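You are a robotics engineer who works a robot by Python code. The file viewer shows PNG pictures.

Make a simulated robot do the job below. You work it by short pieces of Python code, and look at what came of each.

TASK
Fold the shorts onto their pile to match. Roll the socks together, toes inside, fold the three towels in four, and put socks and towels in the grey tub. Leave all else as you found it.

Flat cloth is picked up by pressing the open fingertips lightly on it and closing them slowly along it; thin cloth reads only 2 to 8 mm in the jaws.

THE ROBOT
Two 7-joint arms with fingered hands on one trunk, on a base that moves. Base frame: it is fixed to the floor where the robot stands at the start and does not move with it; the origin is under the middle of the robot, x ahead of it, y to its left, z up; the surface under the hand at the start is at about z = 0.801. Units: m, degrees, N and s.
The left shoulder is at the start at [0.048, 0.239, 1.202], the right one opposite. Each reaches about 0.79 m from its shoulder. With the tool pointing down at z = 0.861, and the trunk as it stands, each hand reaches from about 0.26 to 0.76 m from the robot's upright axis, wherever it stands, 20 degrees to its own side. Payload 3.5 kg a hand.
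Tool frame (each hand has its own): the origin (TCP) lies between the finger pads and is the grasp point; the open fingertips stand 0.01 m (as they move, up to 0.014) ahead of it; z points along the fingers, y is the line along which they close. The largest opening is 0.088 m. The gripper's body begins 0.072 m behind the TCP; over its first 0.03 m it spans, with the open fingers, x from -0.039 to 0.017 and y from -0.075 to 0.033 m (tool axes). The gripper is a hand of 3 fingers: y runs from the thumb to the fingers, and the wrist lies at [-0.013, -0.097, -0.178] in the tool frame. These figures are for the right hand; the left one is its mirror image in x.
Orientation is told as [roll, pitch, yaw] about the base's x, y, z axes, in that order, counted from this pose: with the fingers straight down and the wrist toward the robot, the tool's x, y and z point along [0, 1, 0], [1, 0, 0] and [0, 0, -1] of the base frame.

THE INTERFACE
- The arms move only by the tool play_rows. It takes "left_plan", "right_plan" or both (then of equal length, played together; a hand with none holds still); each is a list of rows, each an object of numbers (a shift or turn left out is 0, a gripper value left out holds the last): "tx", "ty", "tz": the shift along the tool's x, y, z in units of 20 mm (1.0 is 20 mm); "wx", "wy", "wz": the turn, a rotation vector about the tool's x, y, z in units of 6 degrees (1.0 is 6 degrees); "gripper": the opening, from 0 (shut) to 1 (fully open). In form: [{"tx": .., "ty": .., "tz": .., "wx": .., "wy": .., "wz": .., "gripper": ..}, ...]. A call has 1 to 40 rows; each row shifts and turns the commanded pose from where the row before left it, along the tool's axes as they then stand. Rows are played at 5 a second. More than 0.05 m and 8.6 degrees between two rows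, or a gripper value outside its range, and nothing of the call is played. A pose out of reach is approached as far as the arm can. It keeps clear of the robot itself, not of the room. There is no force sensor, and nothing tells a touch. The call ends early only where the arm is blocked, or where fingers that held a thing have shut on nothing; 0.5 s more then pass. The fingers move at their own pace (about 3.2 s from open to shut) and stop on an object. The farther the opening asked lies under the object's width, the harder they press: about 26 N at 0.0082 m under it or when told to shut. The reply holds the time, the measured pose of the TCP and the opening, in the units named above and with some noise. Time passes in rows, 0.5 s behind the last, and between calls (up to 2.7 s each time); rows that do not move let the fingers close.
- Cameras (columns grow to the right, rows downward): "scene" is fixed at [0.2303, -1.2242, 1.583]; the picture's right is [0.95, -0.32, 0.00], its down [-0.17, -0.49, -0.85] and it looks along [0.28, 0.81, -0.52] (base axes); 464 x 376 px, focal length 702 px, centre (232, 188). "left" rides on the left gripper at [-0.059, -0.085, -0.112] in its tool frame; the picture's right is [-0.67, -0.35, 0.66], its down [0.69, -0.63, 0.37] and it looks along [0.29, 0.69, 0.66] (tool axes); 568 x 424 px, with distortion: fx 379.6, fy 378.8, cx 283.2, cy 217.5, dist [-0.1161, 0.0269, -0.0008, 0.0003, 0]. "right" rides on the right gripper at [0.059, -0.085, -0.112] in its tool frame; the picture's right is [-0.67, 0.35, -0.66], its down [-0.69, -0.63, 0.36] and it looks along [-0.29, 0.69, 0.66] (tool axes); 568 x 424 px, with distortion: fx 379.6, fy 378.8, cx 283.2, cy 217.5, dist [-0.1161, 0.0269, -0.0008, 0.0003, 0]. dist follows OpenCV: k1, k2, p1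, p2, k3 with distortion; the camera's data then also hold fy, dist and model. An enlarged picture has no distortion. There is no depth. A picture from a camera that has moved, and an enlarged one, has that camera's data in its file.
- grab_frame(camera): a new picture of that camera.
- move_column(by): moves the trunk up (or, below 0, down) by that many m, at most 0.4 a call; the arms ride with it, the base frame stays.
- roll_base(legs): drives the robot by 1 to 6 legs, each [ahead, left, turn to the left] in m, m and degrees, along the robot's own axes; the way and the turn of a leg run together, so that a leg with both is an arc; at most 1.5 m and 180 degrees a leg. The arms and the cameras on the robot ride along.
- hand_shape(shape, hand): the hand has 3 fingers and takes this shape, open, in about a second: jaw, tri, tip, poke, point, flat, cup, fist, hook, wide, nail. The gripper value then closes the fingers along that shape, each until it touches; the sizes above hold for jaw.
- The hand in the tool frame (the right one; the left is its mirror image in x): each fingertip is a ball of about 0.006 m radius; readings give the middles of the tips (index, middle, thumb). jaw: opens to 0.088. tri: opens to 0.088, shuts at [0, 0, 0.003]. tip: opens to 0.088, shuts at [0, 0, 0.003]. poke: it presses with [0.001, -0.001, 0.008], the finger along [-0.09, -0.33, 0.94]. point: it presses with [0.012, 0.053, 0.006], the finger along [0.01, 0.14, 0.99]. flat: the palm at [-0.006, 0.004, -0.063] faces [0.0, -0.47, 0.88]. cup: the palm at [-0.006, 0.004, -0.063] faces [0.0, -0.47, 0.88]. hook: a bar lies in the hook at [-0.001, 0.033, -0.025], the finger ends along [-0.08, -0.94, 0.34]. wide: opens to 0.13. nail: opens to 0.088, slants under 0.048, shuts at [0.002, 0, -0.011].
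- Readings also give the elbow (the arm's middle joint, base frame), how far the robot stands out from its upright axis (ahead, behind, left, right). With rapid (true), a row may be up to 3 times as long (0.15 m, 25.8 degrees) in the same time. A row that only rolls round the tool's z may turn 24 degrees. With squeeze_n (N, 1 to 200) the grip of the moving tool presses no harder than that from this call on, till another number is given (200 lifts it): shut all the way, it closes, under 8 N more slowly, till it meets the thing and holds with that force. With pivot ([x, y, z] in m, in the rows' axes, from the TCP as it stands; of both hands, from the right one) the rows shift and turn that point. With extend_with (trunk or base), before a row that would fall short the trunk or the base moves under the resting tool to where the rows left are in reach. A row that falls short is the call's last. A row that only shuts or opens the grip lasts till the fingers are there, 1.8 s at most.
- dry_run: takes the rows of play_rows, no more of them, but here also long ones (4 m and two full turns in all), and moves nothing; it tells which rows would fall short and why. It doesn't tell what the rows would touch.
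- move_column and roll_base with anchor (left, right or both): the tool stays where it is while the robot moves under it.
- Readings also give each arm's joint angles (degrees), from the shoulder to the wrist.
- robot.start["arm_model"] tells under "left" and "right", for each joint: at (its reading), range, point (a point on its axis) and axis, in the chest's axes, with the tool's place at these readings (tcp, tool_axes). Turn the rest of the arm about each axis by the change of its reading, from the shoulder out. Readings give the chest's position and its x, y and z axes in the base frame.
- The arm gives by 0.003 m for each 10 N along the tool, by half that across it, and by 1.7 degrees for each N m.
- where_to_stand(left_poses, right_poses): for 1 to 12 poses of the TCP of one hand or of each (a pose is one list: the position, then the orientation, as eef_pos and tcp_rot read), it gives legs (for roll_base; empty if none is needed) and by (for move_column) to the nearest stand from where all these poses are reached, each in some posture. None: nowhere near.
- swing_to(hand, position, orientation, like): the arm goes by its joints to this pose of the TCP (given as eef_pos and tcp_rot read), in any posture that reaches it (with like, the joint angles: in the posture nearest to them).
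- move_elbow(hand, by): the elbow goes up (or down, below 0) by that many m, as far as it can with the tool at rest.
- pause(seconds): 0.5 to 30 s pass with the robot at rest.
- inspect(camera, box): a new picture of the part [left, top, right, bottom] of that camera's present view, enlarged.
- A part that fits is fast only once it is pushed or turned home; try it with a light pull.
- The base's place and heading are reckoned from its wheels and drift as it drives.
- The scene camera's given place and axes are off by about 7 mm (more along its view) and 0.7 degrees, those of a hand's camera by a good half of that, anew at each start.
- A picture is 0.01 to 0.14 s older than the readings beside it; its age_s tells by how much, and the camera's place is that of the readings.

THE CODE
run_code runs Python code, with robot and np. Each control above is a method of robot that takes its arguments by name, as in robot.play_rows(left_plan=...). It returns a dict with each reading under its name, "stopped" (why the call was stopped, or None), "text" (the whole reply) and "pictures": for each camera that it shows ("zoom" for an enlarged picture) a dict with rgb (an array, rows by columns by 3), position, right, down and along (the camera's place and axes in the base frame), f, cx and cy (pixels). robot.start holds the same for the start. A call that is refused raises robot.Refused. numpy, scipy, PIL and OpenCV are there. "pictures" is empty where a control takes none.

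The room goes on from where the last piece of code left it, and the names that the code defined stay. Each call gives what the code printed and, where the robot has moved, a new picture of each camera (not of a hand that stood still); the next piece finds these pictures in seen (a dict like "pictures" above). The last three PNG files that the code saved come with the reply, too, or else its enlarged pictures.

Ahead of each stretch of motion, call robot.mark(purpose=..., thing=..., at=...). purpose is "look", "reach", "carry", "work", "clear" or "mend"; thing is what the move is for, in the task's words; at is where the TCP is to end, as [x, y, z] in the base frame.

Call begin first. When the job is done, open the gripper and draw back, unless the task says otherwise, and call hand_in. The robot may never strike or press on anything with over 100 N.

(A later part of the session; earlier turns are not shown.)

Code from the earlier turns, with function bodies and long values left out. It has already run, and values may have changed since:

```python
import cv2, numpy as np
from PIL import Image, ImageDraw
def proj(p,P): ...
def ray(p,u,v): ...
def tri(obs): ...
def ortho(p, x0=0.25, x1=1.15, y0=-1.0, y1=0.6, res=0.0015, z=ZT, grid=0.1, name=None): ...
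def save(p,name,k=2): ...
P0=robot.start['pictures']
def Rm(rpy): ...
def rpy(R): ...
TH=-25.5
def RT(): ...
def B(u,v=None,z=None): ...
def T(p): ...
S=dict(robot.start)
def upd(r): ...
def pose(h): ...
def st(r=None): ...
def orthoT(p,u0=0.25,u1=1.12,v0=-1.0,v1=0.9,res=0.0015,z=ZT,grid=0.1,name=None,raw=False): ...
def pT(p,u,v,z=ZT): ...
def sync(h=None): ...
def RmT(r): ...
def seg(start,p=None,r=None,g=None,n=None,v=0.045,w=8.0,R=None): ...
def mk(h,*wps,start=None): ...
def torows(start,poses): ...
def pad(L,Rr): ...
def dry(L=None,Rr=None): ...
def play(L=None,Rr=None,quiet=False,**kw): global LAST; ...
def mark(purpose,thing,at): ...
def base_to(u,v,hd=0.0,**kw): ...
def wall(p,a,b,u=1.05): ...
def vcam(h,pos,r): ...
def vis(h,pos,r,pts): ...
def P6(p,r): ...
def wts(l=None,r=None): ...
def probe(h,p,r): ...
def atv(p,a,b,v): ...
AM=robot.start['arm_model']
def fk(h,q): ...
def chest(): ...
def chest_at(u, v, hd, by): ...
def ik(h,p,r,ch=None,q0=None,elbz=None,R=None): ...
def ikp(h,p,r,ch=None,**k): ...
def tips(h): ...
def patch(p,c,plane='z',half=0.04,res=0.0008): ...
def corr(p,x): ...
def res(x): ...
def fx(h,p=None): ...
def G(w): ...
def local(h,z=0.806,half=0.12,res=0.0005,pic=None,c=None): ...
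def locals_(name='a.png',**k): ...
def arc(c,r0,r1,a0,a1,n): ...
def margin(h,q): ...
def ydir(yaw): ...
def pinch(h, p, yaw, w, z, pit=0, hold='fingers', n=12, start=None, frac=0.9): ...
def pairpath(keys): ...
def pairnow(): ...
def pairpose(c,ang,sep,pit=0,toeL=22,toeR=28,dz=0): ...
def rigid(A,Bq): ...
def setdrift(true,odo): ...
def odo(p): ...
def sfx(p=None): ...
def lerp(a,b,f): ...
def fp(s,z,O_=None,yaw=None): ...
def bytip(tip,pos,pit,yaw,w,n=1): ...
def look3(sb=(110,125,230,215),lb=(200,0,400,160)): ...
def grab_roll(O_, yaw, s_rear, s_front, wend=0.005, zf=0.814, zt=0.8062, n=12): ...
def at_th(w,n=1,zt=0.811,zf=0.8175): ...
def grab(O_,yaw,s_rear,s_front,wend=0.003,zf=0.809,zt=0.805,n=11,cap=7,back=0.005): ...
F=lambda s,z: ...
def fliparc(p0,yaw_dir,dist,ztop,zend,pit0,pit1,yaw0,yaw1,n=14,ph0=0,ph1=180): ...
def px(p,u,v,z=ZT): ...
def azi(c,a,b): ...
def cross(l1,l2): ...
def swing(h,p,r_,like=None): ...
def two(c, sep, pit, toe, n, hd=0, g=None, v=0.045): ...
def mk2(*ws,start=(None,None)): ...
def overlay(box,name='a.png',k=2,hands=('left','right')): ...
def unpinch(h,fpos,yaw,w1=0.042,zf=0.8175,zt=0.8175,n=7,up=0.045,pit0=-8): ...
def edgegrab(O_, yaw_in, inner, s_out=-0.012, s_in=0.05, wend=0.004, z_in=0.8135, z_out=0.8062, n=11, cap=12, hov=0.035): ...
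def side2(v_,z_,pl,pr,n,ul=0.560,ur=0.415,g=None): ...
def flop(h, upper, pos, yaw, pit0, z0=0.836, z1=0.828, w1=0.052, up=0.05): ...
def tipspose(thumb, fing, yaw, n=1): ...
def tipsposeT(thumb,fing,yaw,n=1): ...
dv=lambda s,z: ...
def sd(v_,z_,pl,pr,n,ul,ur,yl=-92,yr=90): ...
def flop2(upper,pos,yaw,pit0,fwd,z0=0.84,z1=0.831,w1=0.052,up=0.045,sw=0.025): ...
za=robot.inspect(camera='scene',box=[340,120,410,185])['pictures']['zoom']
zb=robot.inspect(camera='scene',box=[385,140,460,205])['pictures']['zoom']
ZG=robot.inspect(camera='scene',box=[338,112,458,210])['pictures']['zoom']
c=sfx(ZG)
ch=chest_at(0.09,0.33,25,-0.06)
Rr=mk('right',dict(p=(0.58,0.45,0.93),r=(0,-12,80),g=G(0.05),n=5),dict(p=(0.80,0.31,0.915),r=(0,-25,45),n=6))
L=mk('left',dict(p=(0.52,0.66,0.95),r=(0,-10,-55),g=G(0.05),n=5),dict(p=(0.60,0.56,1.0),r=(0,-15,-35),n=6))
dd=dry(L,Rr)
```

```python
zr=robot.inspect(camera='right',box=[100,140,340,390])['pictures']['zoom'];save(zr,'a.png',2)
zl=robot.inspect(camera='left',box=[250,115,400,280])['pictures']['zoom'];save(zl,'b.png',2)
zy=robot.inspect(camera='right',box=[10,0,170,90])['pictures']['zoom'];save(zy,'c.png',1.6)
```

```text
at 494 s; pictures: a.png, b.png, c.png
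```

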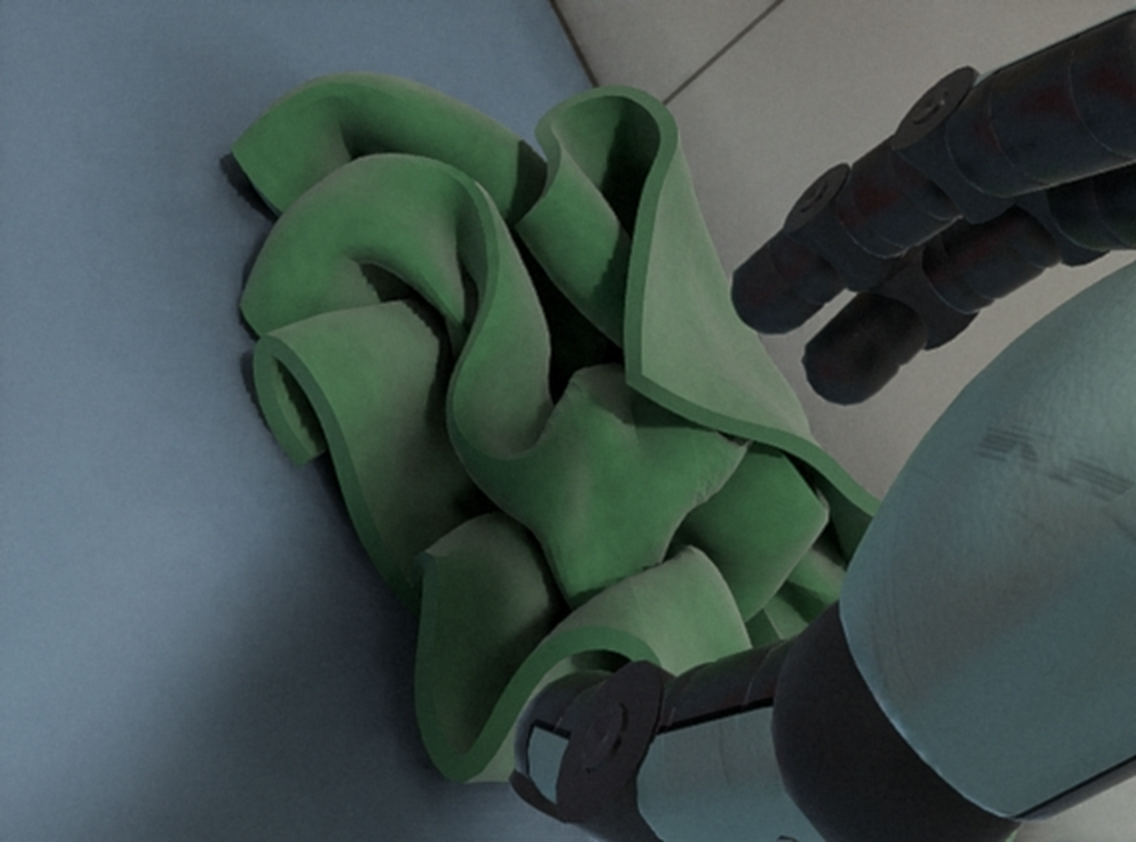

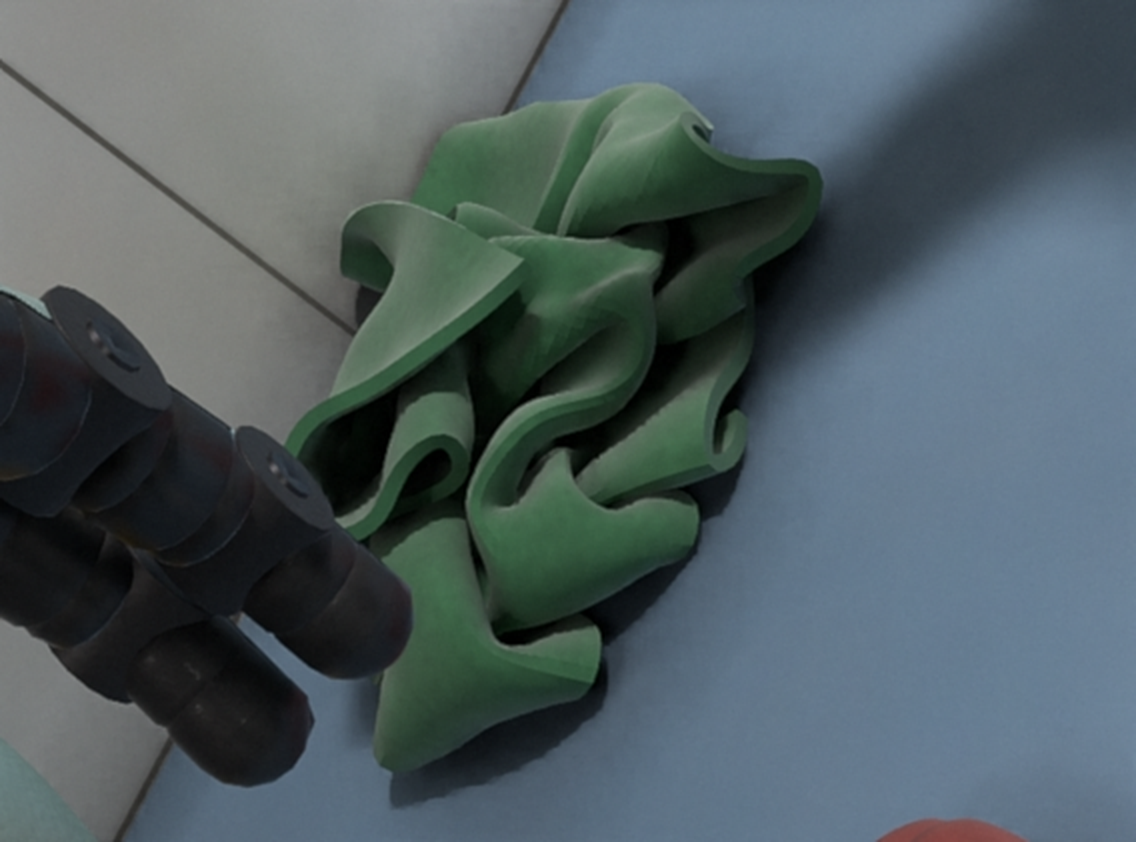

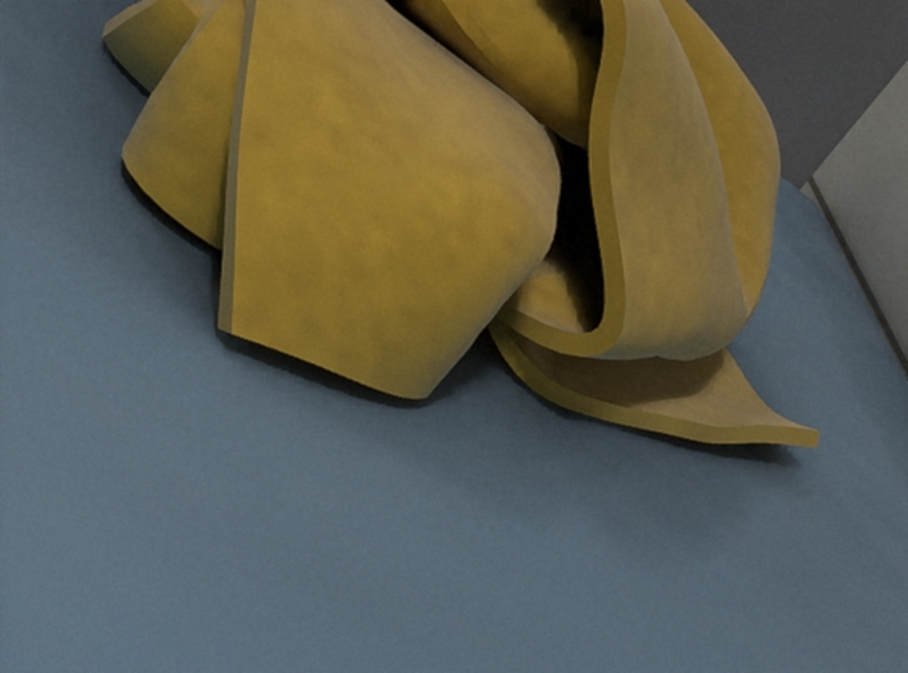

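```python
cr,cl,cs=fx('right',zr),fx('left',zl),sfx(za)
def t3(*o):
    X,e=tri([(c_,a/2,b/2) for c_,a,b in o]);print(np.round(T(X),4),[list(x) for x in e]);return T(X)
C1=t3((cr,641,377),(cl,524,259))
t3((cr,641,377),(cl,524,259),(cs,392,300))
t3((cr,641,377),(cs,392,300))
print('top of left edge');t3((cr,645,97),(cs,542,42))
print('ridge under corner');t3((cr,580,370),(cs,435,366))
print('ridge 2');t3((cr,745,442),(cs,655,352))
print('front ridge');t3((cr,690,547),(cs,480,468))
print('tip');t3((cr,305,462),(cs,163,530))
def epi(c1,a,b,c2,zs):
    return [(z_,np.round(proj(c2,px(c1,a/2,b/2,z_))[0]*2),pT(c1,a/2,b/2,z_)) for z_ in zs]
for x in epi(cs,630,322,cr,(0.85,0.86,0.87,0.88)): print(x)
for x in epi(cs,450,190,cr,(0.86,0.87,0.88)): print(x)
```

```text
[0.8829 0.3716 0.8616] [[np.float64(-1.2), np.float64(0.6)], [np.float64(-1.0), np.float64(-0.5)]]
[0.8844 0.3713 0.8604] [[np.float64(-0.8), np.float64(2.9)], [np.float64(-1.0), np.float64(0.6)], [np.float64(-0.5), np.float64(-2.5)]]
[0.885  0.3722 0.86  ] [[np.float64(-1.4), np.float64(1.8)], [np.float64(0.9), np.float64(-2.6)]]
top of left edge
[0.9183 0.4528 0.877 ] [[np.float64(-1.7), np.float64(3.0)], [np.float64(0.5), np.float64(-4.8)]]
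ridge under corner
[0.8968 0.3896 0.8381] [[np.float64(-2.8), np.float64(3.5)], [np.float64(2.0), np.float64(-5.2)]]
ridge 2
[0.9337 0.3655 0.8526] [[np.float64(0.8), np.float64(-1.1)], [np.float64(-0.5), np.float64(1.5)]]
front ridge
[0.9009 0.34   0.843 ] [[np.float64(-2.7), np.float64(3.4)], [np.float64(2.1), np.float64(-4.7)]]
tip
[0.8476 0.3868 0.8001] [[np.float64(-2.0), np.float64(1.7)], [np.float64(1.5), np.float64(-2.3)]]
(0.85, array([704., 384.]), array([0.9313, 0.3837, 0.85  ]))
(0.86, array([759., 425.]), array([0.9284, 0.3647, 0.86  ]))
(0.87, array([820., 470.]), array([0.9255, 0.3456, 0.87  ]))
(0.88, array([887., 519.]), array([0.9226, 0.3266, 0.88  ]))
(0.86, array([601., 233.]), array([0.8991, 0.417 , 0.86  ]))
(0.87, array([657., 271.]), array([0.8966, 0.3972, 0.87  ]))
(0.88, array([719., 313.]), array([0.8941, 0.3775, 0.88  ]))
at 494 s; pictures: none, as the robot has not moved
```

```python
C1=np.array([0.883,0.372,0.0]);yw=32;dg=lambda s,z: C1+ydir(yw)*s+[0,0,z]
wp=[bytip('thumb',dg(-0.035,0.868),-38,yw+3,0.042,4),bytip('thumb',dg(-0.014,0.848),-42,yw,0.04,3),bytip('thumb',dg(0.024,0.846),-42,yw,0.04,5)]
Rr=mk('right',*wp);dd=dry(None,Rr)
if 'every row' in dd['text']:
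    mark('reach','green towel',wp[-1]['p'])
    play(None,Rr)
    zl=robot.inspect(camera='left',box=[250,85,420,280])['pictures']['zoom'];save(zl,'b.png',1.6)
    za=robot.inspect(camera='scene',box=[330,110,420,190])['pictures']['zoom'];save(za,'a.png',1.6)
```

```text
DRY every row is in reach
right fingertips at the last pose, as now bent (base frame): [[1.023, -0.031, 0.884], [1.024, -0.045, 0.885], [0.977, -0.042, 0.842]]
right err mm [-0.2  0.5  0.4] deg 0.3 w 0.0403
at 497 s; pictures: scene, right, b.png, a.png
```

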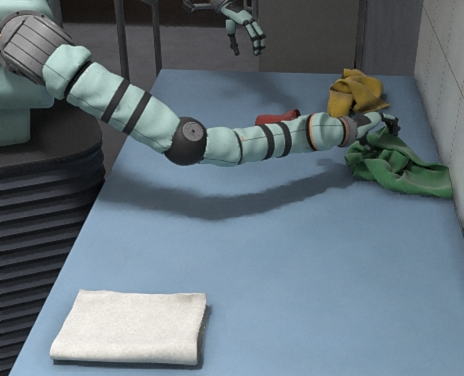

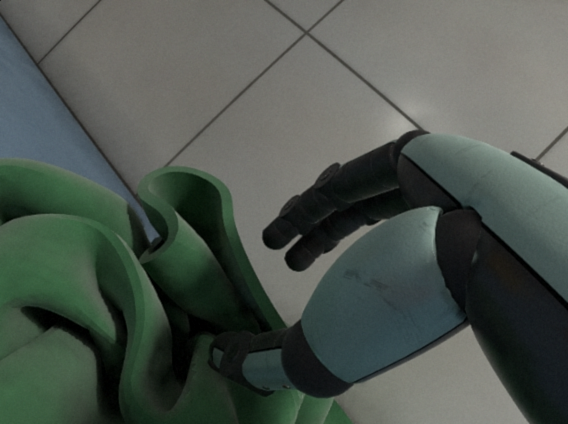

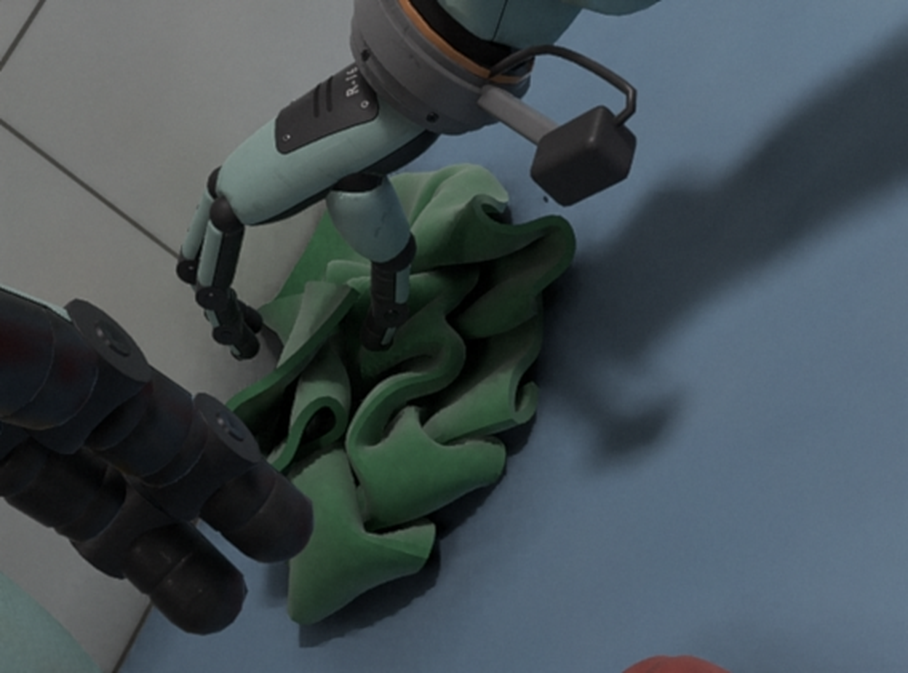

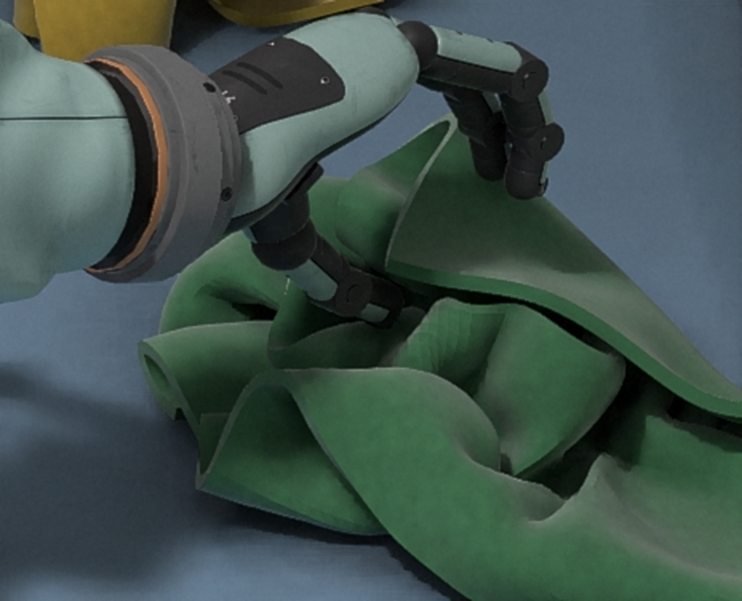

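```python
cl,cs=fx('left',zl),sfx(za)
def t3k(k,*o):
    X,e=tri([(c_,a/k,b/k) for c_,a,b in o]);print(np.round(T(X),4),[[float(y) for y in x] for x in e]);return T(X)
t3k(1.6,(cl,355,288),(cs,388,260))
t3k(1.6,(cl,378,335),(cs,385,310))
t3k(1.6,(cl,243,347),(cs,490,165))
print([np.round(T(t),4) for t in tips('right')])
for c_ in (cl,cs): print(np.round(proj(c_,np.array(tips('right')))*1.6))
```

```text
[0.9029 0.3737 0.8622] [[-0.1, -0.0], [-0.1, 0.0]]
[0.9049 0.3824 0.8413] [[0.2, 0.0], [0.3, -0.4]]
[0.935  0.4104 0.8772] [[2.1, 0.3], [1.7, -2.7]]
[array([0.9339, 0.4107, 0.8807]), array([0.9406, 0.398 , 0.8813]), array([0.9027, 0.3846, 0.8453])]
[[241. 343.]
 [246. 318.]
 [372. 334.]]
[[490. 149.]
 [518. 168.]
 [379. 293.]]
at 497 s; pictures: none, as the robot has not moved
```

```python
t0=np.array([0.9027,0.3846,0.]);yw=38;dg=lambda s,z: t0+ydir(yw)*s+[0,0,z]
wp=[bytip('thumb',dg(0.014,0.852),-42,yw,0.036,3),bytip('thumb',dg(0.028,0.862),-42,yw,0.003,7),dict(g=G(0.001),n=2),
    dict(p=(0.915,0.395,0.895),n=3),dict(p=(0.87,0.37,0.96),n=4)]
Rr=mk('right',*wp);dd=dry(None,Rr)
if 'every row' in dd['text']:
    play(None,Rr)
    za=robot.inspect(camera='scene',box=[290,50,464,210])['pictures']['zoom'];save(za,'a.png',1.6)
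```

```text
DRY every row is in reach
right fingertips at the last pose, as now bent (base frame): [[0.965, -0.03, 0.975], [0.968, -0.044, 0.975], [0.927, -0.044, 0.94]]
right err mm [-0.6  0.3  0.5] deg 0.2 w 0.0034
at 503 s; pictures: scene, right, a.png
```

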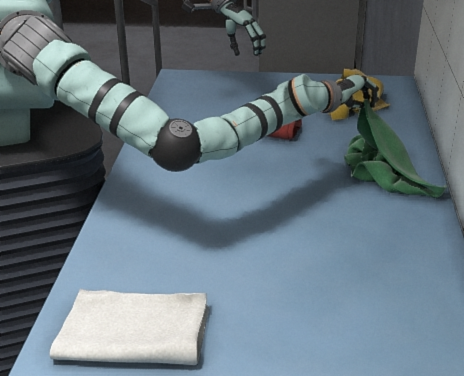

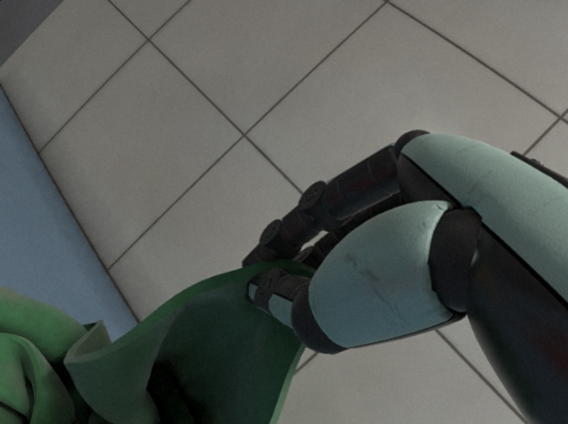

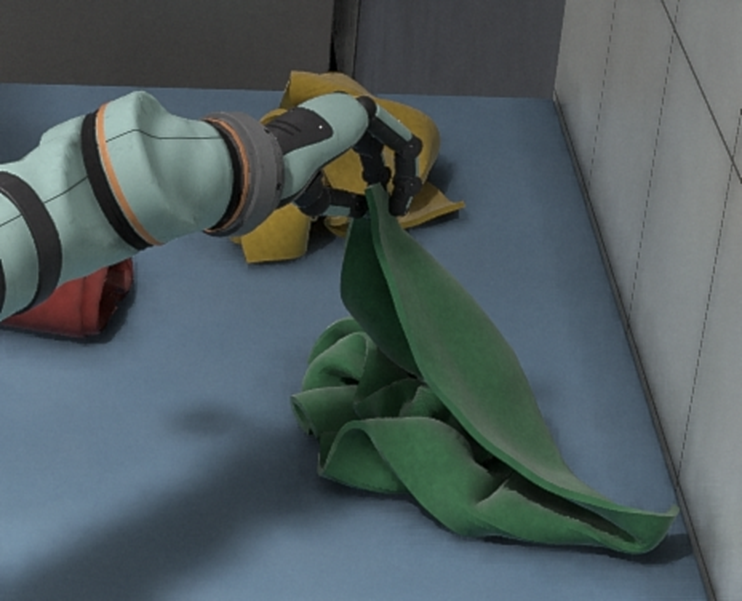

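```python
Rr=mk('right',dict(p=(0.82,0.34,1.10),r=(0,-40,38),n=5),dict(p=(0.74,0.30,1.24),r=(0,-35,38),n=5),dict(p=(0.68,0.28,1.325),r=(0,-30,38),n=5))
dd=dry(None,Rr)
if 'every row' in dd['text']:
    mark('work','green towel: lift and spread',np.array([0.68,0.28,1.325]))
    play(None,Rr)
    za=robot.inspect(camera='scene',box=[170,0,390,200])['pictures']['zoom'];save(za,'a.png',2)
    lp=robot.grab_frame(camera='left')['pictures']['left'];save(lp,'b.png',1.5)
```

```text
DRY every row is in reach
right fingertips at the last pose, as now bent (base frame): [[0.741, -0.032, 1.326], [0.744, -0.048, 1.327], [0.734, -0.039, 1.325]]
right err mm [0.  0.6 0.4] deg 0.3 w 0.0029
at 508 s; pictures: scene, right, a.png, b.png
```

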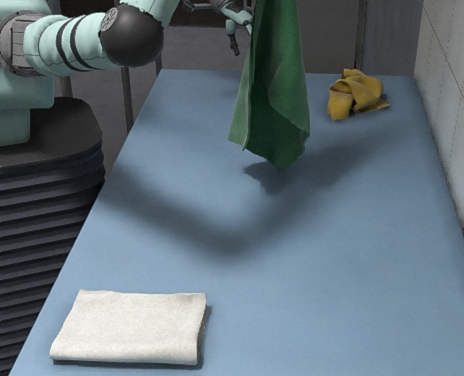

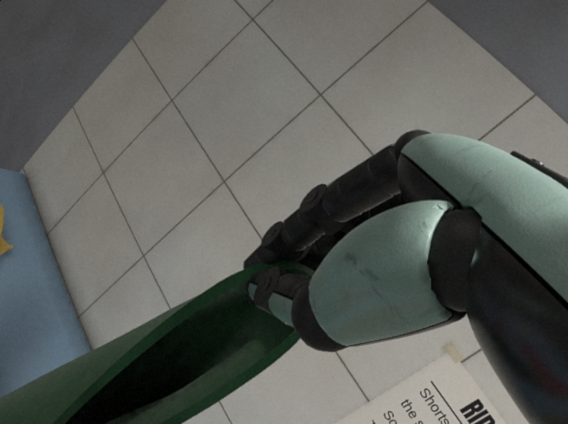

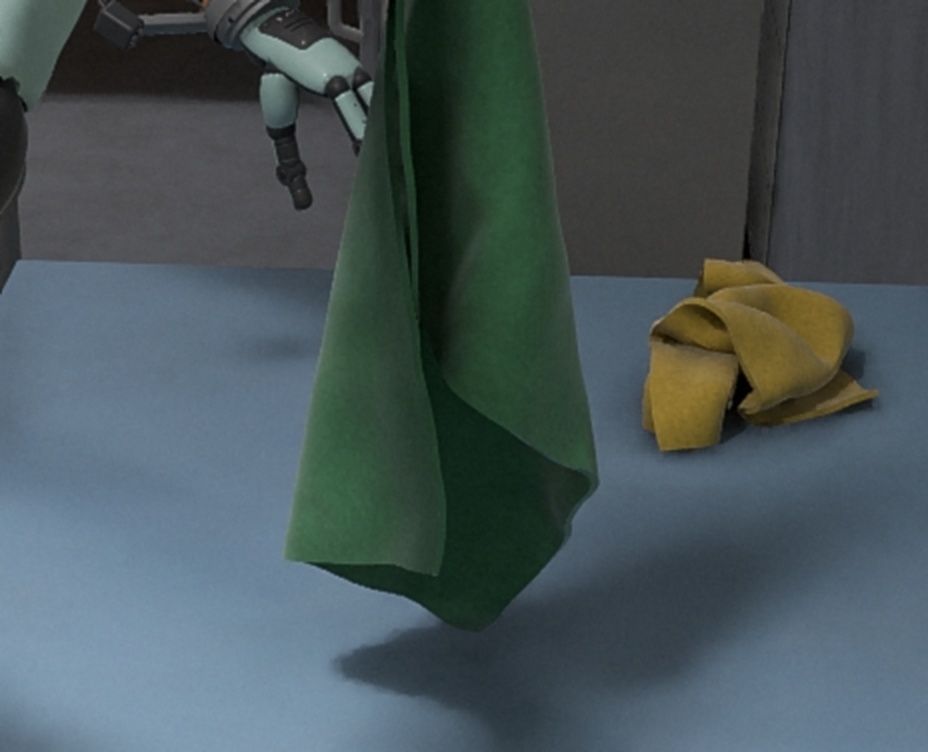

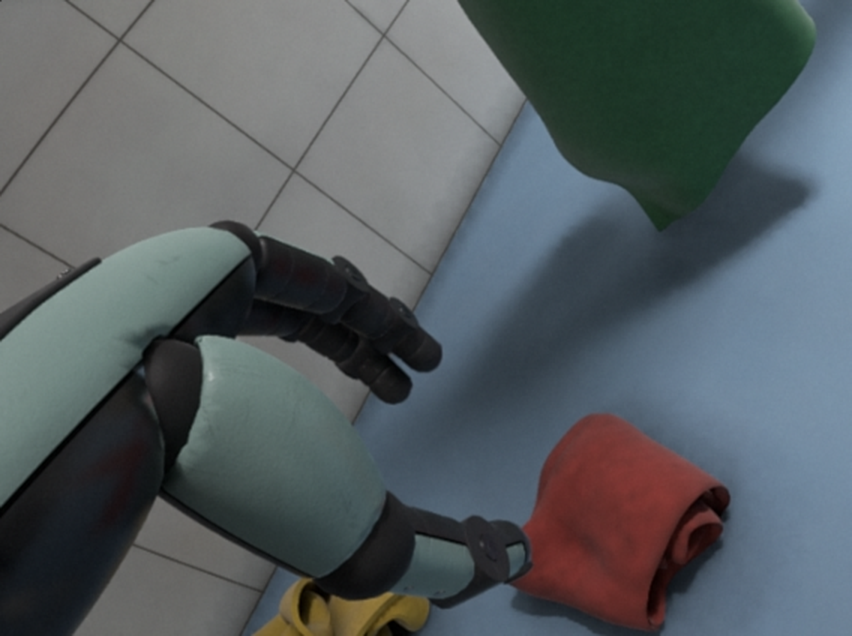

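```python
cs=sfx(za);o=T(cs['position'])
for (a,b),vv in [((438,575),0.22),((288,558),0.27),((478,630),0.31),((595,485),0.27)]:
    d_=T(ray(cs,a/2,b/2));print(np.round(o+d_*(vv-o[1])/d_[1],3))
lpc=fx('left',lp);X,e=tri([(cs,478/2,630/2),(lpc,661/1.5,231/1.5)]);print(T(X),e)
ch=chest_at(0.034,0.14,0,-0.06)
q=S['right_joint angles']
for yw in (60,80,100,115): q=ikp('right',(0.50,0.10,1.36),(0,-25,yw),ch,q0=q)
for r_ in [(-85,0,-30),(-85,0,-15),(-85,0,-45)]: ikp('left',(0.55,0.13,0.94),r_,ch,elbz=1.0)
```

```text
[0.68  0.22  0.916]
[0.596 0.27  0.896]
[0.701 0.31  0.832]
[0.762 0.27  0.947]
[0.71128407 0.34678361 0.81985293] [array([ 9.3, -6.3]), array([13.3, -0.4])]
right (0.5, 0.1, 1.36) (0, -25, 60) err 0.0 0.0 q [110.  55. -32.  90. 127. -92.  40.] elbow [ 0.367 -0.225  1.263]
right (0.5, 0.1, 1.36) (0, -25, 80) err 0.0 0.0 q [ 107.   48.  -25.   78.  143. -100.   21.] elbow [ 0.386 -0.198  1.246]
right (0.5, 0.1, 1.36) (0, -25, 100) err 0.0 0.0 q [ 110.   40.  -24.   61.  161. -117.   10.] elbow [ 0.396 -0.158  1.253]
right (0.5, 0.1, 1.36) (0, -25, 115) err 8.0 5.0 q [ 110.   23.    5.   51.  162. -149.   27.] elbow [ 0.409 -0.085  1.238]
left (0.55, 0.13, 0.94) (-85, 0, -30) err 0.0 0.0 q [ 56.  41. -53.  81. 162. -44.   5.] elbow [0.337 0.515 0.983]
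left (0.55, 0.13, 0.94) (-85, 0, -15) err 0.0 0.0 q [ 52.  46. -56.  96. 159. -16.  -5.] elbow [0.317 0.543 0.984]
left (0.55, 0.13, 0.94) (-85, 0, -45) err 0.0 0.0 q [ 59.  30. -44.  63. 162. -76.  17.] elbow [0.357 0.462 0.976]
at 508 s; pictures: none, as the robot has not moved
```

```python
rng=np.random.default_rng(0)
def sols(h,p,r,ch,N=14,elbs=(None,)):
    rg=np.array(AM[h]['range']);out=[]
    for i in range(N):
        q0=rg[:,0]+(rg[:,1]-rg[:,0])*rng.uniform(0.2,0.8,7);q0[3]=90;q0[0]=rng.uniform(20,110)
        q,e,a,pts=ik(h,p,r,ch,q0=q0)
        if e<0.001 and a<0.5 and (pts[3][2]>0.89 or pts[3][0]<0.22):
            m=np.min(np.minimum(q-rg[:,0],rg[:,1]-q));out.append((m,q,pts[3]))
    out.sort(key=lambda x:-x[0]);print(h,p,r)
    for m,q,e in out[:2]: print('   ',round(m),np.round(q),np.round(e,2))
for yw in (90,110,128): sols('right',(0.48,0.05,1.36),(0,-15,yw),ch)
for r_ in [(-75,0,0),(-75,0,-20),(-75,0,-40),(-90,0,-20)]: sols('left',(0.52,0.12,0.94),r_,ch)
```

```text
right (0.48, 0.05, 1.36) (0, -15, 90)
    48 [122.  60. -53.  70. -75. 107. 118.] [ 0.34 -0.23  1.31]
    46 [114.  53. -34.  70. -94. 118. 119.] [ 0.37 -0.21  1.28]
right (0.48, 0.05, 1.36) (0, -15, 110)
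    40 [130.  54. -72.  54. -64. 124.  84.] [ 0.34 -0.19  1.33]
    39 [131.  54. -74.  54. -62. 124.  84.] [ 0.34 -0.19  1.34]
right (0.48, 0.05, 1.36) (0, -15, 128)
    2 [138.  43. -94.  35. -73. 162.  35.] [ 0.34 -0.13  1.35]
    2 [138.  43. -94.  35. -73. 162.  35.] [ 0.34 -0.13  1.35]
left (0.52, 0.12, 0.94) (-75, 0, 0)
    28 [ 37.  38. -41. 116.  39. -32. 106.] [0.26 0.53 0.92]
    28 [ 38.  40. -43. 116.  35. -31. 111.] [0.27 0.53 0.93]
left (0.52, 0.12, 0.94) (-75, 0, -20)
    42 [ 47.  42. -45. 102. 107. -29.  43.] [0.3  0.54 0.96]
    42 [ 52.  47. -53. 102. 114. -22.  37.] [0.32 0.55 0.99]
left (0.52, 0.12, 0.94) (-75, 0, -40)
    40 [ 44.  17. -15.  83. 120. -86.  41.] [0.3  0.43 0.9 ]
    39 [ 44.  16. -15.  83. 120. -86.  41.] [0.3  0.43 0.9 ]
left (0.52, 0.12, 0.94) (-90, 0, -20)
    47 [ 59.  49. -69.  97.  17.  22. 125.] [0.33 0.55 1.01]
    47 [ 60.  49. -71.  97.  21.  22. 121.] [0.34 0.55 1.01]
at 508 s; pictures: none, as the robot has not moved
```

```python
def rel(ahead,left,z):
    x,y,h=S['robot x, y, heading'];b=T([x,y,0]);hd=h-TH
    return b+ydir(hd)*ahead+ydir(hd+90)*left+[0,0,z]
def HD(): return S['robot x, y, heading'][2]-TH
hd=HD()
Rr=mk('right',dict(p=rel(0.52,-0.16,1.365),r=(0,-28,hd+45),n=6),dict(p=rel(0.44,-0.03,1.37),r=(0,-25,hd+92),n=8))
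L=mk('left',dict(p=rel(0.56,0.20,1.0),r=(-35,-8,hd-45),g=G(0.045),n=6),dict(p=rel(0.60,0.10,0.97),r=(-82,0,hd-40),n=8))
dd=dry(L,Rr)
if 'every row' in dd['text']:
    mark('carry','green towel',np.array([0.474,0.11,1.37]))
    play(L,Rr)
    r=base_to(0.034,0.14,0);st()
```

```text
DRY every row is in reach
left fingertips at the last pose, as now bent (base frame): [[0.848, 0.342, 0.974], [0.85, 0.344, 0.96], [0.8, 0.383, 0.969]]
right fingertips at the last pose, as now bent (base frame): [[0.662, 0.241, 1.369], [0.679, 0.241, 1.37], [0.668, 0.234, 1.37]]
left err mm [ 0.5  0.8 -0.5] deg 0.2 w 0.0458
right err mm [ 0.5  0.9 -0.4] deg 0.2 w 0.0004
left T [0.6318 0.2419 0.9691] rpyT [-81.9  -0.2 -40.7] w 0.0458 j [72.8, 23.3, -17.2, 16.8, 156.0, -113.3, 22.4] elbT [0.39 0.42 1.05]
right T [0.4703 0.1141 1.3694] rpyT [ -0.2 -25.1  91.3] w 0.0002 j [107.3, 44.8, -26.3, 73.5, 153.5, -103.8, 14.0] elbT [ 0.37 -0.18  1.26]
base T [0.031 0.147] -0.9 trunk [-0.219, 0.236] chestT [0.048 0.15  1.144] out [0.69, 0.26, 0.36, 0.4] t 518.6
at 519 s; pictures: scene, right, left
```

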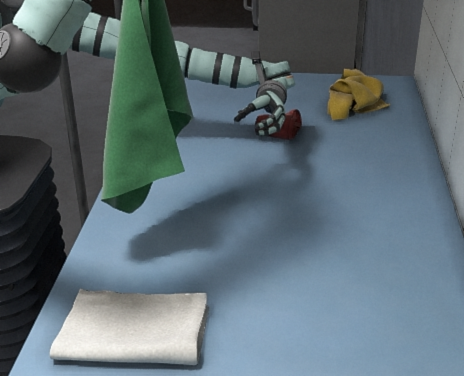

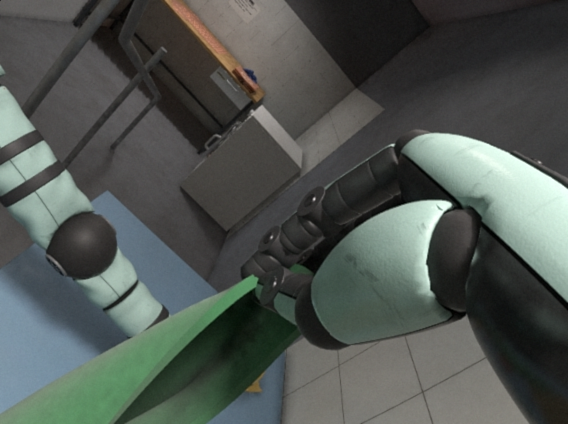

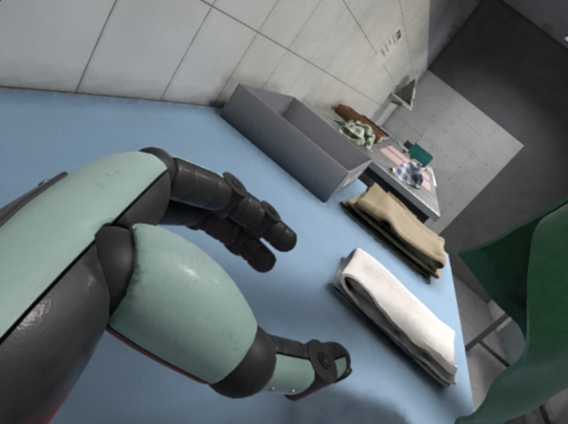

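```python
za=robot.inspect(camera='scene',box=[80,60,300,230])['pictures']['zoom'];save(za,'a.png',2)
zl=robot.inspect(camera='left',box=[380,170,568,424])['pictures']['zoom'];save(zl,'b.png',2)
zr=robot.inspect(camera='right',box=[190,220,340,350])['pictures']['zoom'];save(zr,'c.png',1.2);print(S['right_fingertips'])
```

```text
[[0.0062, 0.004, 0.003], [-0.0112, 0.0058, 0.002], [-0.0011, 0.0029, -0.001]]
at 524 s; pictures: a.png, b.png, c.png
```

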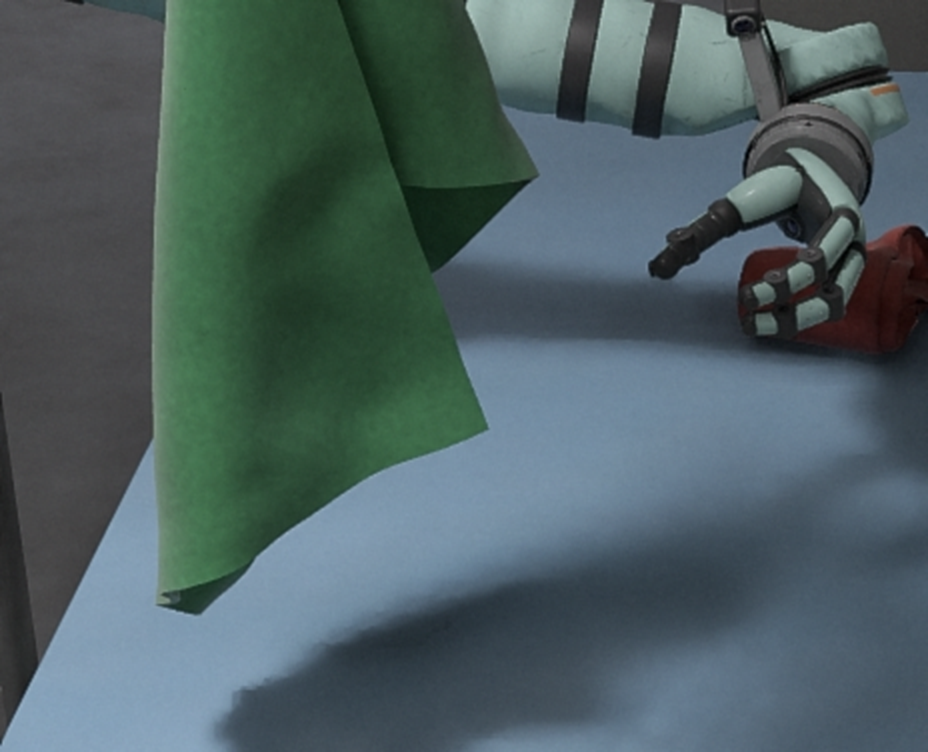

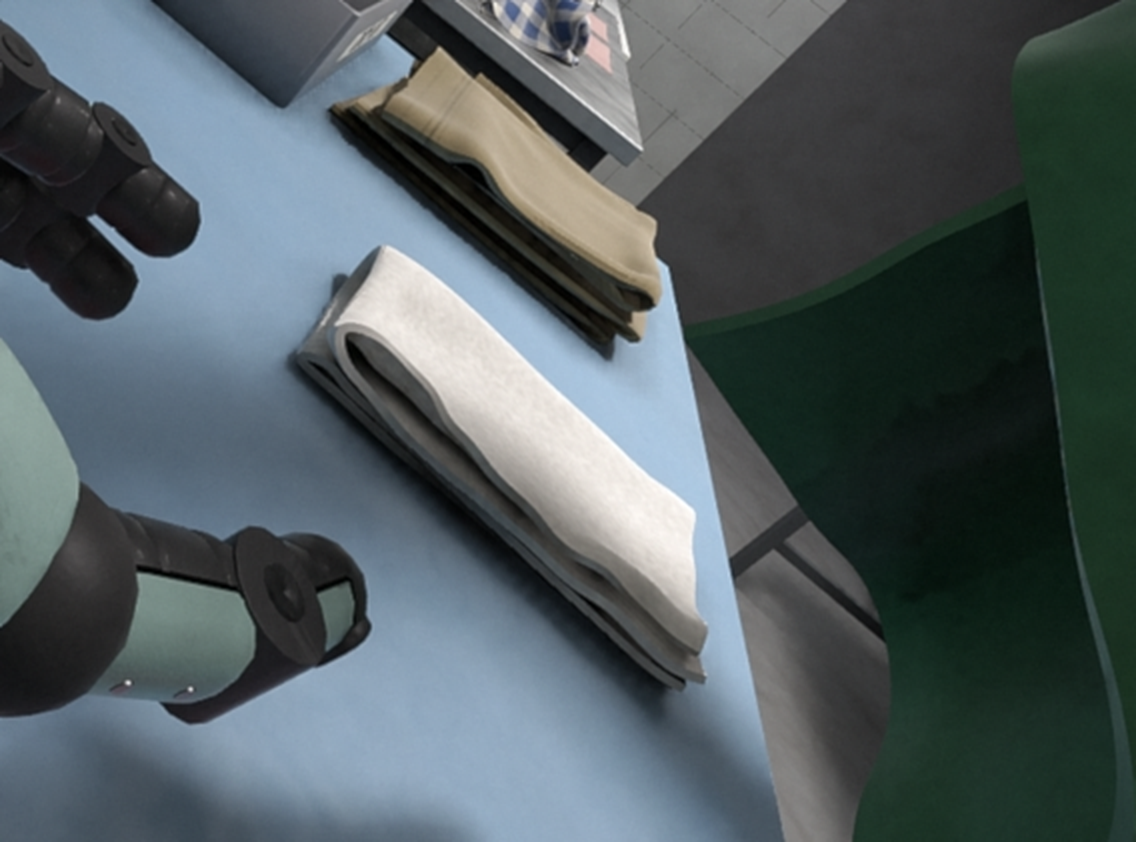

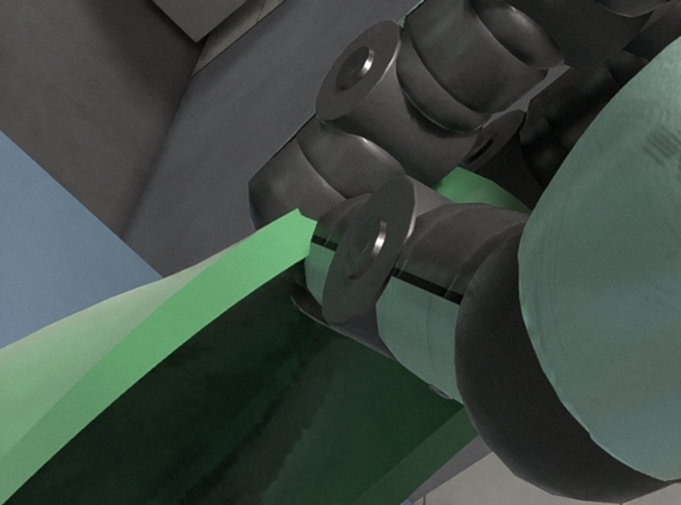

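```python
cs,cl=sfx(za),fx('left',zl)
C4=t3k(2,(cs,487,429),(cl,686,330))
def along(cA,a,b,cB,poly,k=2):
    # point on ray of cA that projects nearest to the polyline in cB
    o=np.array(cA['position']);d=ray(cA,a/k,b/k);poly=np.array(poly,float)/k
    ts=np.arange(0.1,2.2,0.0005);Q=proj(cB,o+ts[:,None]*d);best=(1e9,None)
    for p,q in zip(poly[:-1],poly[1:]):
        v=q-p;f=np.clip((Q-p)@v/(v@v),0,1);e=np.linalg.norm(Q-p-f[:,None]*v,axis=1);e=np.nan_to_num(e,nan=1e9);i=e.argmin()
        if e[i]<best[0]: best=(e[i],T(o+ts[i]*d))
    print(np.round(best[1],4),round(best[0],1));return best[1]
E1=along(cs,460,350,cl,[(686,330),(800,300),(920,238),(1025,190)])
E2=along(cs,385,468,cl,[(686,340),(795,500),(870,590),(890,700),(855,830)])
E3=along(cs,255,555,cl,[(795,500),(870,590),(890,700),(855,830)])
t3k(2,(cs,537,176),(cl,1015,60))
```

```text
[0.5459 0.0775 0.9784] [[-0.5, -0.4], [-1.1, -0.3]]
[0.5346 0.0878 1.01  ] 0.2
[0.5035 0.0669 0.9634] 0.2
[0.4552 0.0224 0.9449] 0.0
[0.5621 0.1449 1.0648] [[0.3, 0.3], [1.5, -0.2]]
at 524 s; pictures: none, as the robot has not moved
```

```python
along(cs,432,272,cl,[(1015,60),(1030,200),(1050,360),(1075,550),(1120,760),(1120,840)])
def Raxes(zv,yv):
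    z=np.array(zv,float);z/=np.linalg.norm(z);y=np.array(yv,float);y-=z*(y@z);y/=np.linalg.norm(y)
    return RT()@np.c_[np.cross(y,z),y,z]
def dirv(az,el): return np.array([np.cos(np.radians(el))*np.cos(np.radians(az)),np.cos(np.radians(el))*np.sin(np.radians(az)),np.sin(np.radians(el))])
P=np.array([0.512,0.080,0.994])
for az,el,ny in [(-140,15,0.15),(-145,20,0.3),(-135,10,0.2)]:
    R_=Raxes(dirv(az,el),(0.11,-0.93,ny))
    q,e,a_,pts=ik('left',P,None,R=R_);print(az,el,np.round(q),round(e,4),round(a_,1),np.round(pts[3],2),np.round(pts[5],3),'thumb base',np.round(P+T(R_@[0,-0.057,-0.06]),3),'cam',np.round(P+T(R_@[-0.059,-0.085,-0.112]),3))
    L=mk('left',dict(p=(0.595,0.115,0.975),R=R_,g=G(0.05),n=5),dict(p=P,n=6));dd=dry(L,None)
```

```text
[0.5329 0.0399 1.0695] 13.8
-140 15 [ 50.  11. -22.  63. 152. -85.  35.] 0.0 0.0 [0.32 0.39 0.93] [0.579 0.262 0.934] thumb base [0.52  0.161 0.978] cam [0.551 0.225 1.021]
DRY left hand would fall short: row 3, 4, 5 (row 3: the arm is stretched; short by 0.026 m and 5.0 degrees; another posture of the arm reaches the last pose; with extend_with the robot looks for a place from which the rows are in reach)
left fingertips at the last pose, as now bent (base frame): [[0.501, -0.177, 1.0], [0.497, -0.178, 0.987], [0.485, -0.121, 0.995]]
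-145 20 [ 52.   6. -19.  52. 161. -96.  30.] 0.0 0.0 [0.33 0.36 0.94] [0.587 0.247 0.907] thumb base [0.523 0.157 0.965] cam [0.557 0.226 0.998]
DRY left hand would fall short: row 1, 2, 3, 4, 5 (row 1: the arm is stretched; short by 0.017 m and 4.0 degrees; another posture of the arm reaches the last pose; with extend_with the robot looks for a place from which the rows are in reach)
left fingertips at the last pose, as now bent (base frame): [[0.5, -0.176, 1.005], [0.496, -0.179, 0.992], [0.486, -0.121, 0.991]]
-135 10 [ 47.  10. -19.  69. 145. -80.  28.] 0.0 0.0 [0.31 0.39 0.92] [0.566 0.267 0.938] thumb base [0.513 0.161 0.976] cam [0.531 0.229 1.021]
DRY every row is in reach
left fingertips at the last pose, as now bent (base frame): [[0.503, -0.175, 1.003], [0.502, -0.178, 0.99], [0.482, -0.122, 0.991]]
at 528 s; pictures: scene
```

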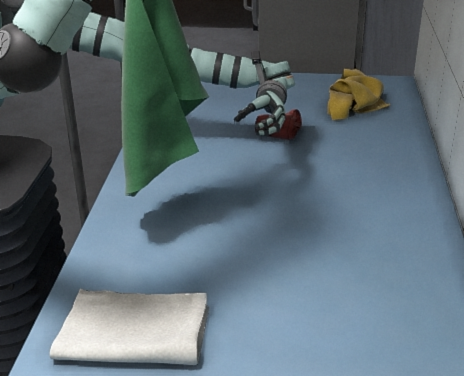

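```python
def gmask(im):
    im=im.astype(int);return (im[...,1]>im[...,0]+12)&(im[...,1]>im[...,2]+12)&(im[...,0]<120)
fr=[]
for i in range(7):
    o=robot.grab_frame(camera='scene');im=o['pictures']['scene']['rgb'];m=gmask(im);m[:125]=0;m[:,260:]=0;m[260:]=0
    ys,xs=np.nonzero(m);print(o.get('t'),xs.max(),ys[xs.argmax()],ys.max(),xs.min());fr.append(im[60:230,90:230])
Image.fromarray(np.hstack(fr)).save('a.png')
```

```text
None 194 149 191 120
None 194 149 191 120
None 194 149 191 120
None 194 149 191 120
None 194 149 191 120
None 194 149 191 120
None 194 149 191 120
at 531 s; pictures: a.png
```

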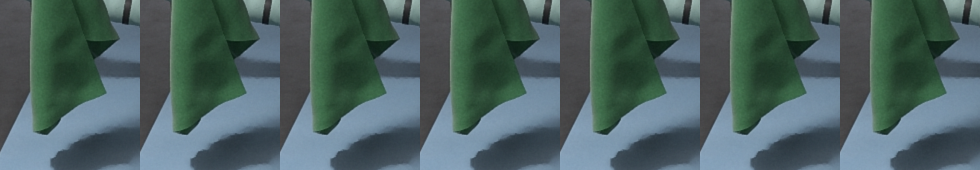

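```python
def corner_now():
    o=robot.grab_frame(camera='scene');im=o['pictures']['scene']['rgb'];m=gmask(im);m[:125]=0;m[:,260:]=0;m[260:]=0
    ys,xs=np.nonzero(m);return xs.max(),ys[xs.argmax()],ys.max(),xs.min()
print(corner_now())
for i in range(3):
    o=upd(robot.pause(seconds=0.5));print(o['t'],corner_now(),S['right_grip_width'])
```

```text
(np.int64(194), np.int64(149), np.int64(191), np.int64(120))
531.8 (np.int64(196), np.int64(148), np.int64(193), np.int64(122)) 0.0002
532.7 (np.int64(195), np.int64(148), np.int64(191), np.int64(121)) 0.0002
533.8 (np.int64(195), np.int64(149), np.int64(193), np.int64(121)) 0.0002
at 534 s; pictures: scene
```

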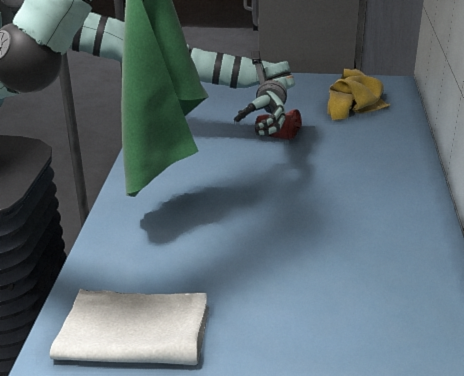

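```python
za=robot.inspect(camera='scene',box=[110,60,290,206])['pictures']['zoom'];save(za,'a.png',2)
zl=robot.inspect(camera='left',box=[380,170,568,424])['pictures']['zoom'];save(zl,'b.png',2)
```

```text
at 534 s; pictures: a.png, b.png
```

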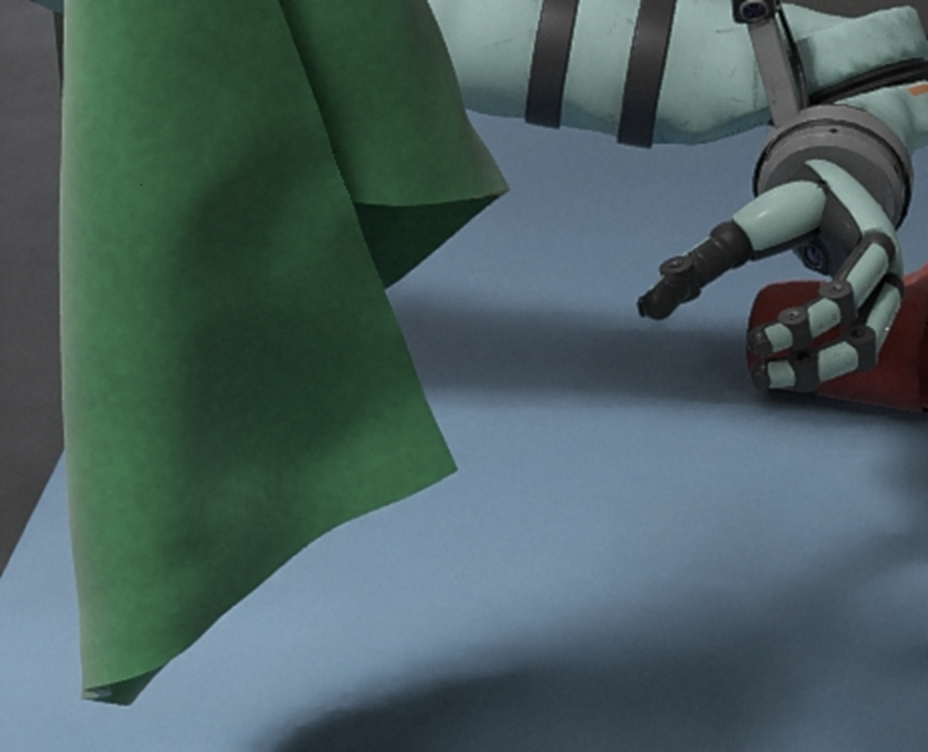

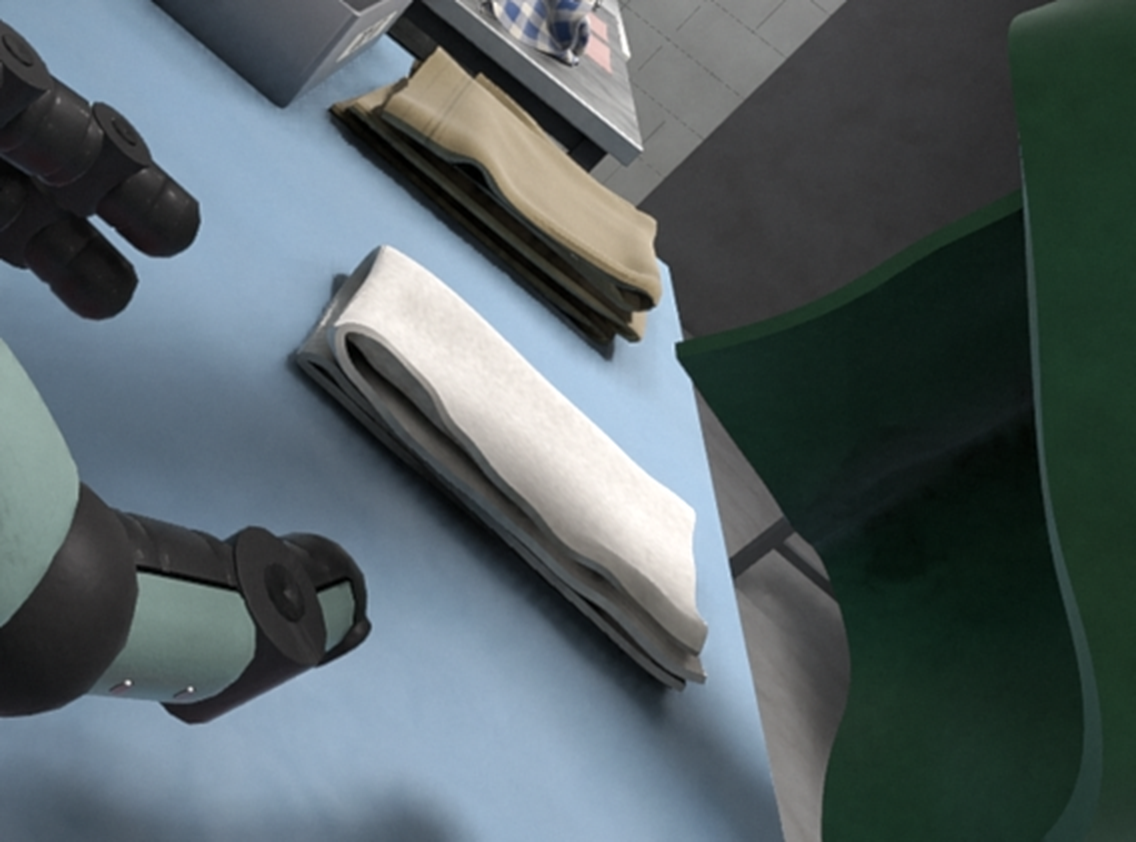

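```python
cs,cl=sfx(za),fx('left',zl)
C4=t3k(2,(cs,457,468),(cl,678,348))
E1=along(cs,420,375,cl,[(678,348),(800,315),(920,245),(1020,195)])
E2=along(cs,335,528,cl,[(678,358),(785,515),(835,590),(850,680),(822,800)])
u1=(E1-C4)/np.linalg.norm(E1-C4);u2=(E2-C4)/np.linalg.norm(E2-C4);dgn=(u1+u2)/np.linalg.norm(u1+u2);nrm=np.cross(u1,u2);print(dgn,nrm)
P=C4+0.042*dgn;print(P)
R_=Raxes(dirv(-136,10),(0.11,-0.93,0.2))
L=mk('left',dict(p=P+[0.078,0.036,-0.014],R=R_,g=G(0.052),n=5),dict(p=P+[0.035,0.008,-0.006],n=3),dict(p=P,n=4));dd=dry(L,None)
if 'every row' in dd['text']:
    mark('reach','green towel',P)
    play(L,None)
    za=robot.inspect(camera='scene',box=[110,60,290,206])['pictures']['zoom'];save(za,'a.png',1.6)
```

```text
[0.5498 0.0997 0.9795] [[0.9, 0.4], [1.5, 0.4]]
[0.537  0.103  1.0144] 0.2
[0.5075 0.0838 0.9629] 0.1
[-0.88602433 -0.17707499  0.42849192] [ 0.27968806 -0.93973323  0.18998531]
[0.51255119 0.09227114 0.99749108]
DRY every row is in reach
left fingertips at the last pose, as now bent (base frame): [[0.508, -0.164, 1.007], [0.507, -0.167, 0.993], [0.488, -0.111, 0.994]]
left err mm [-1.4 -0.8  0.3] deg 0.3 w 0.0519
at 538 s; pictures: scene, left, a.png
```

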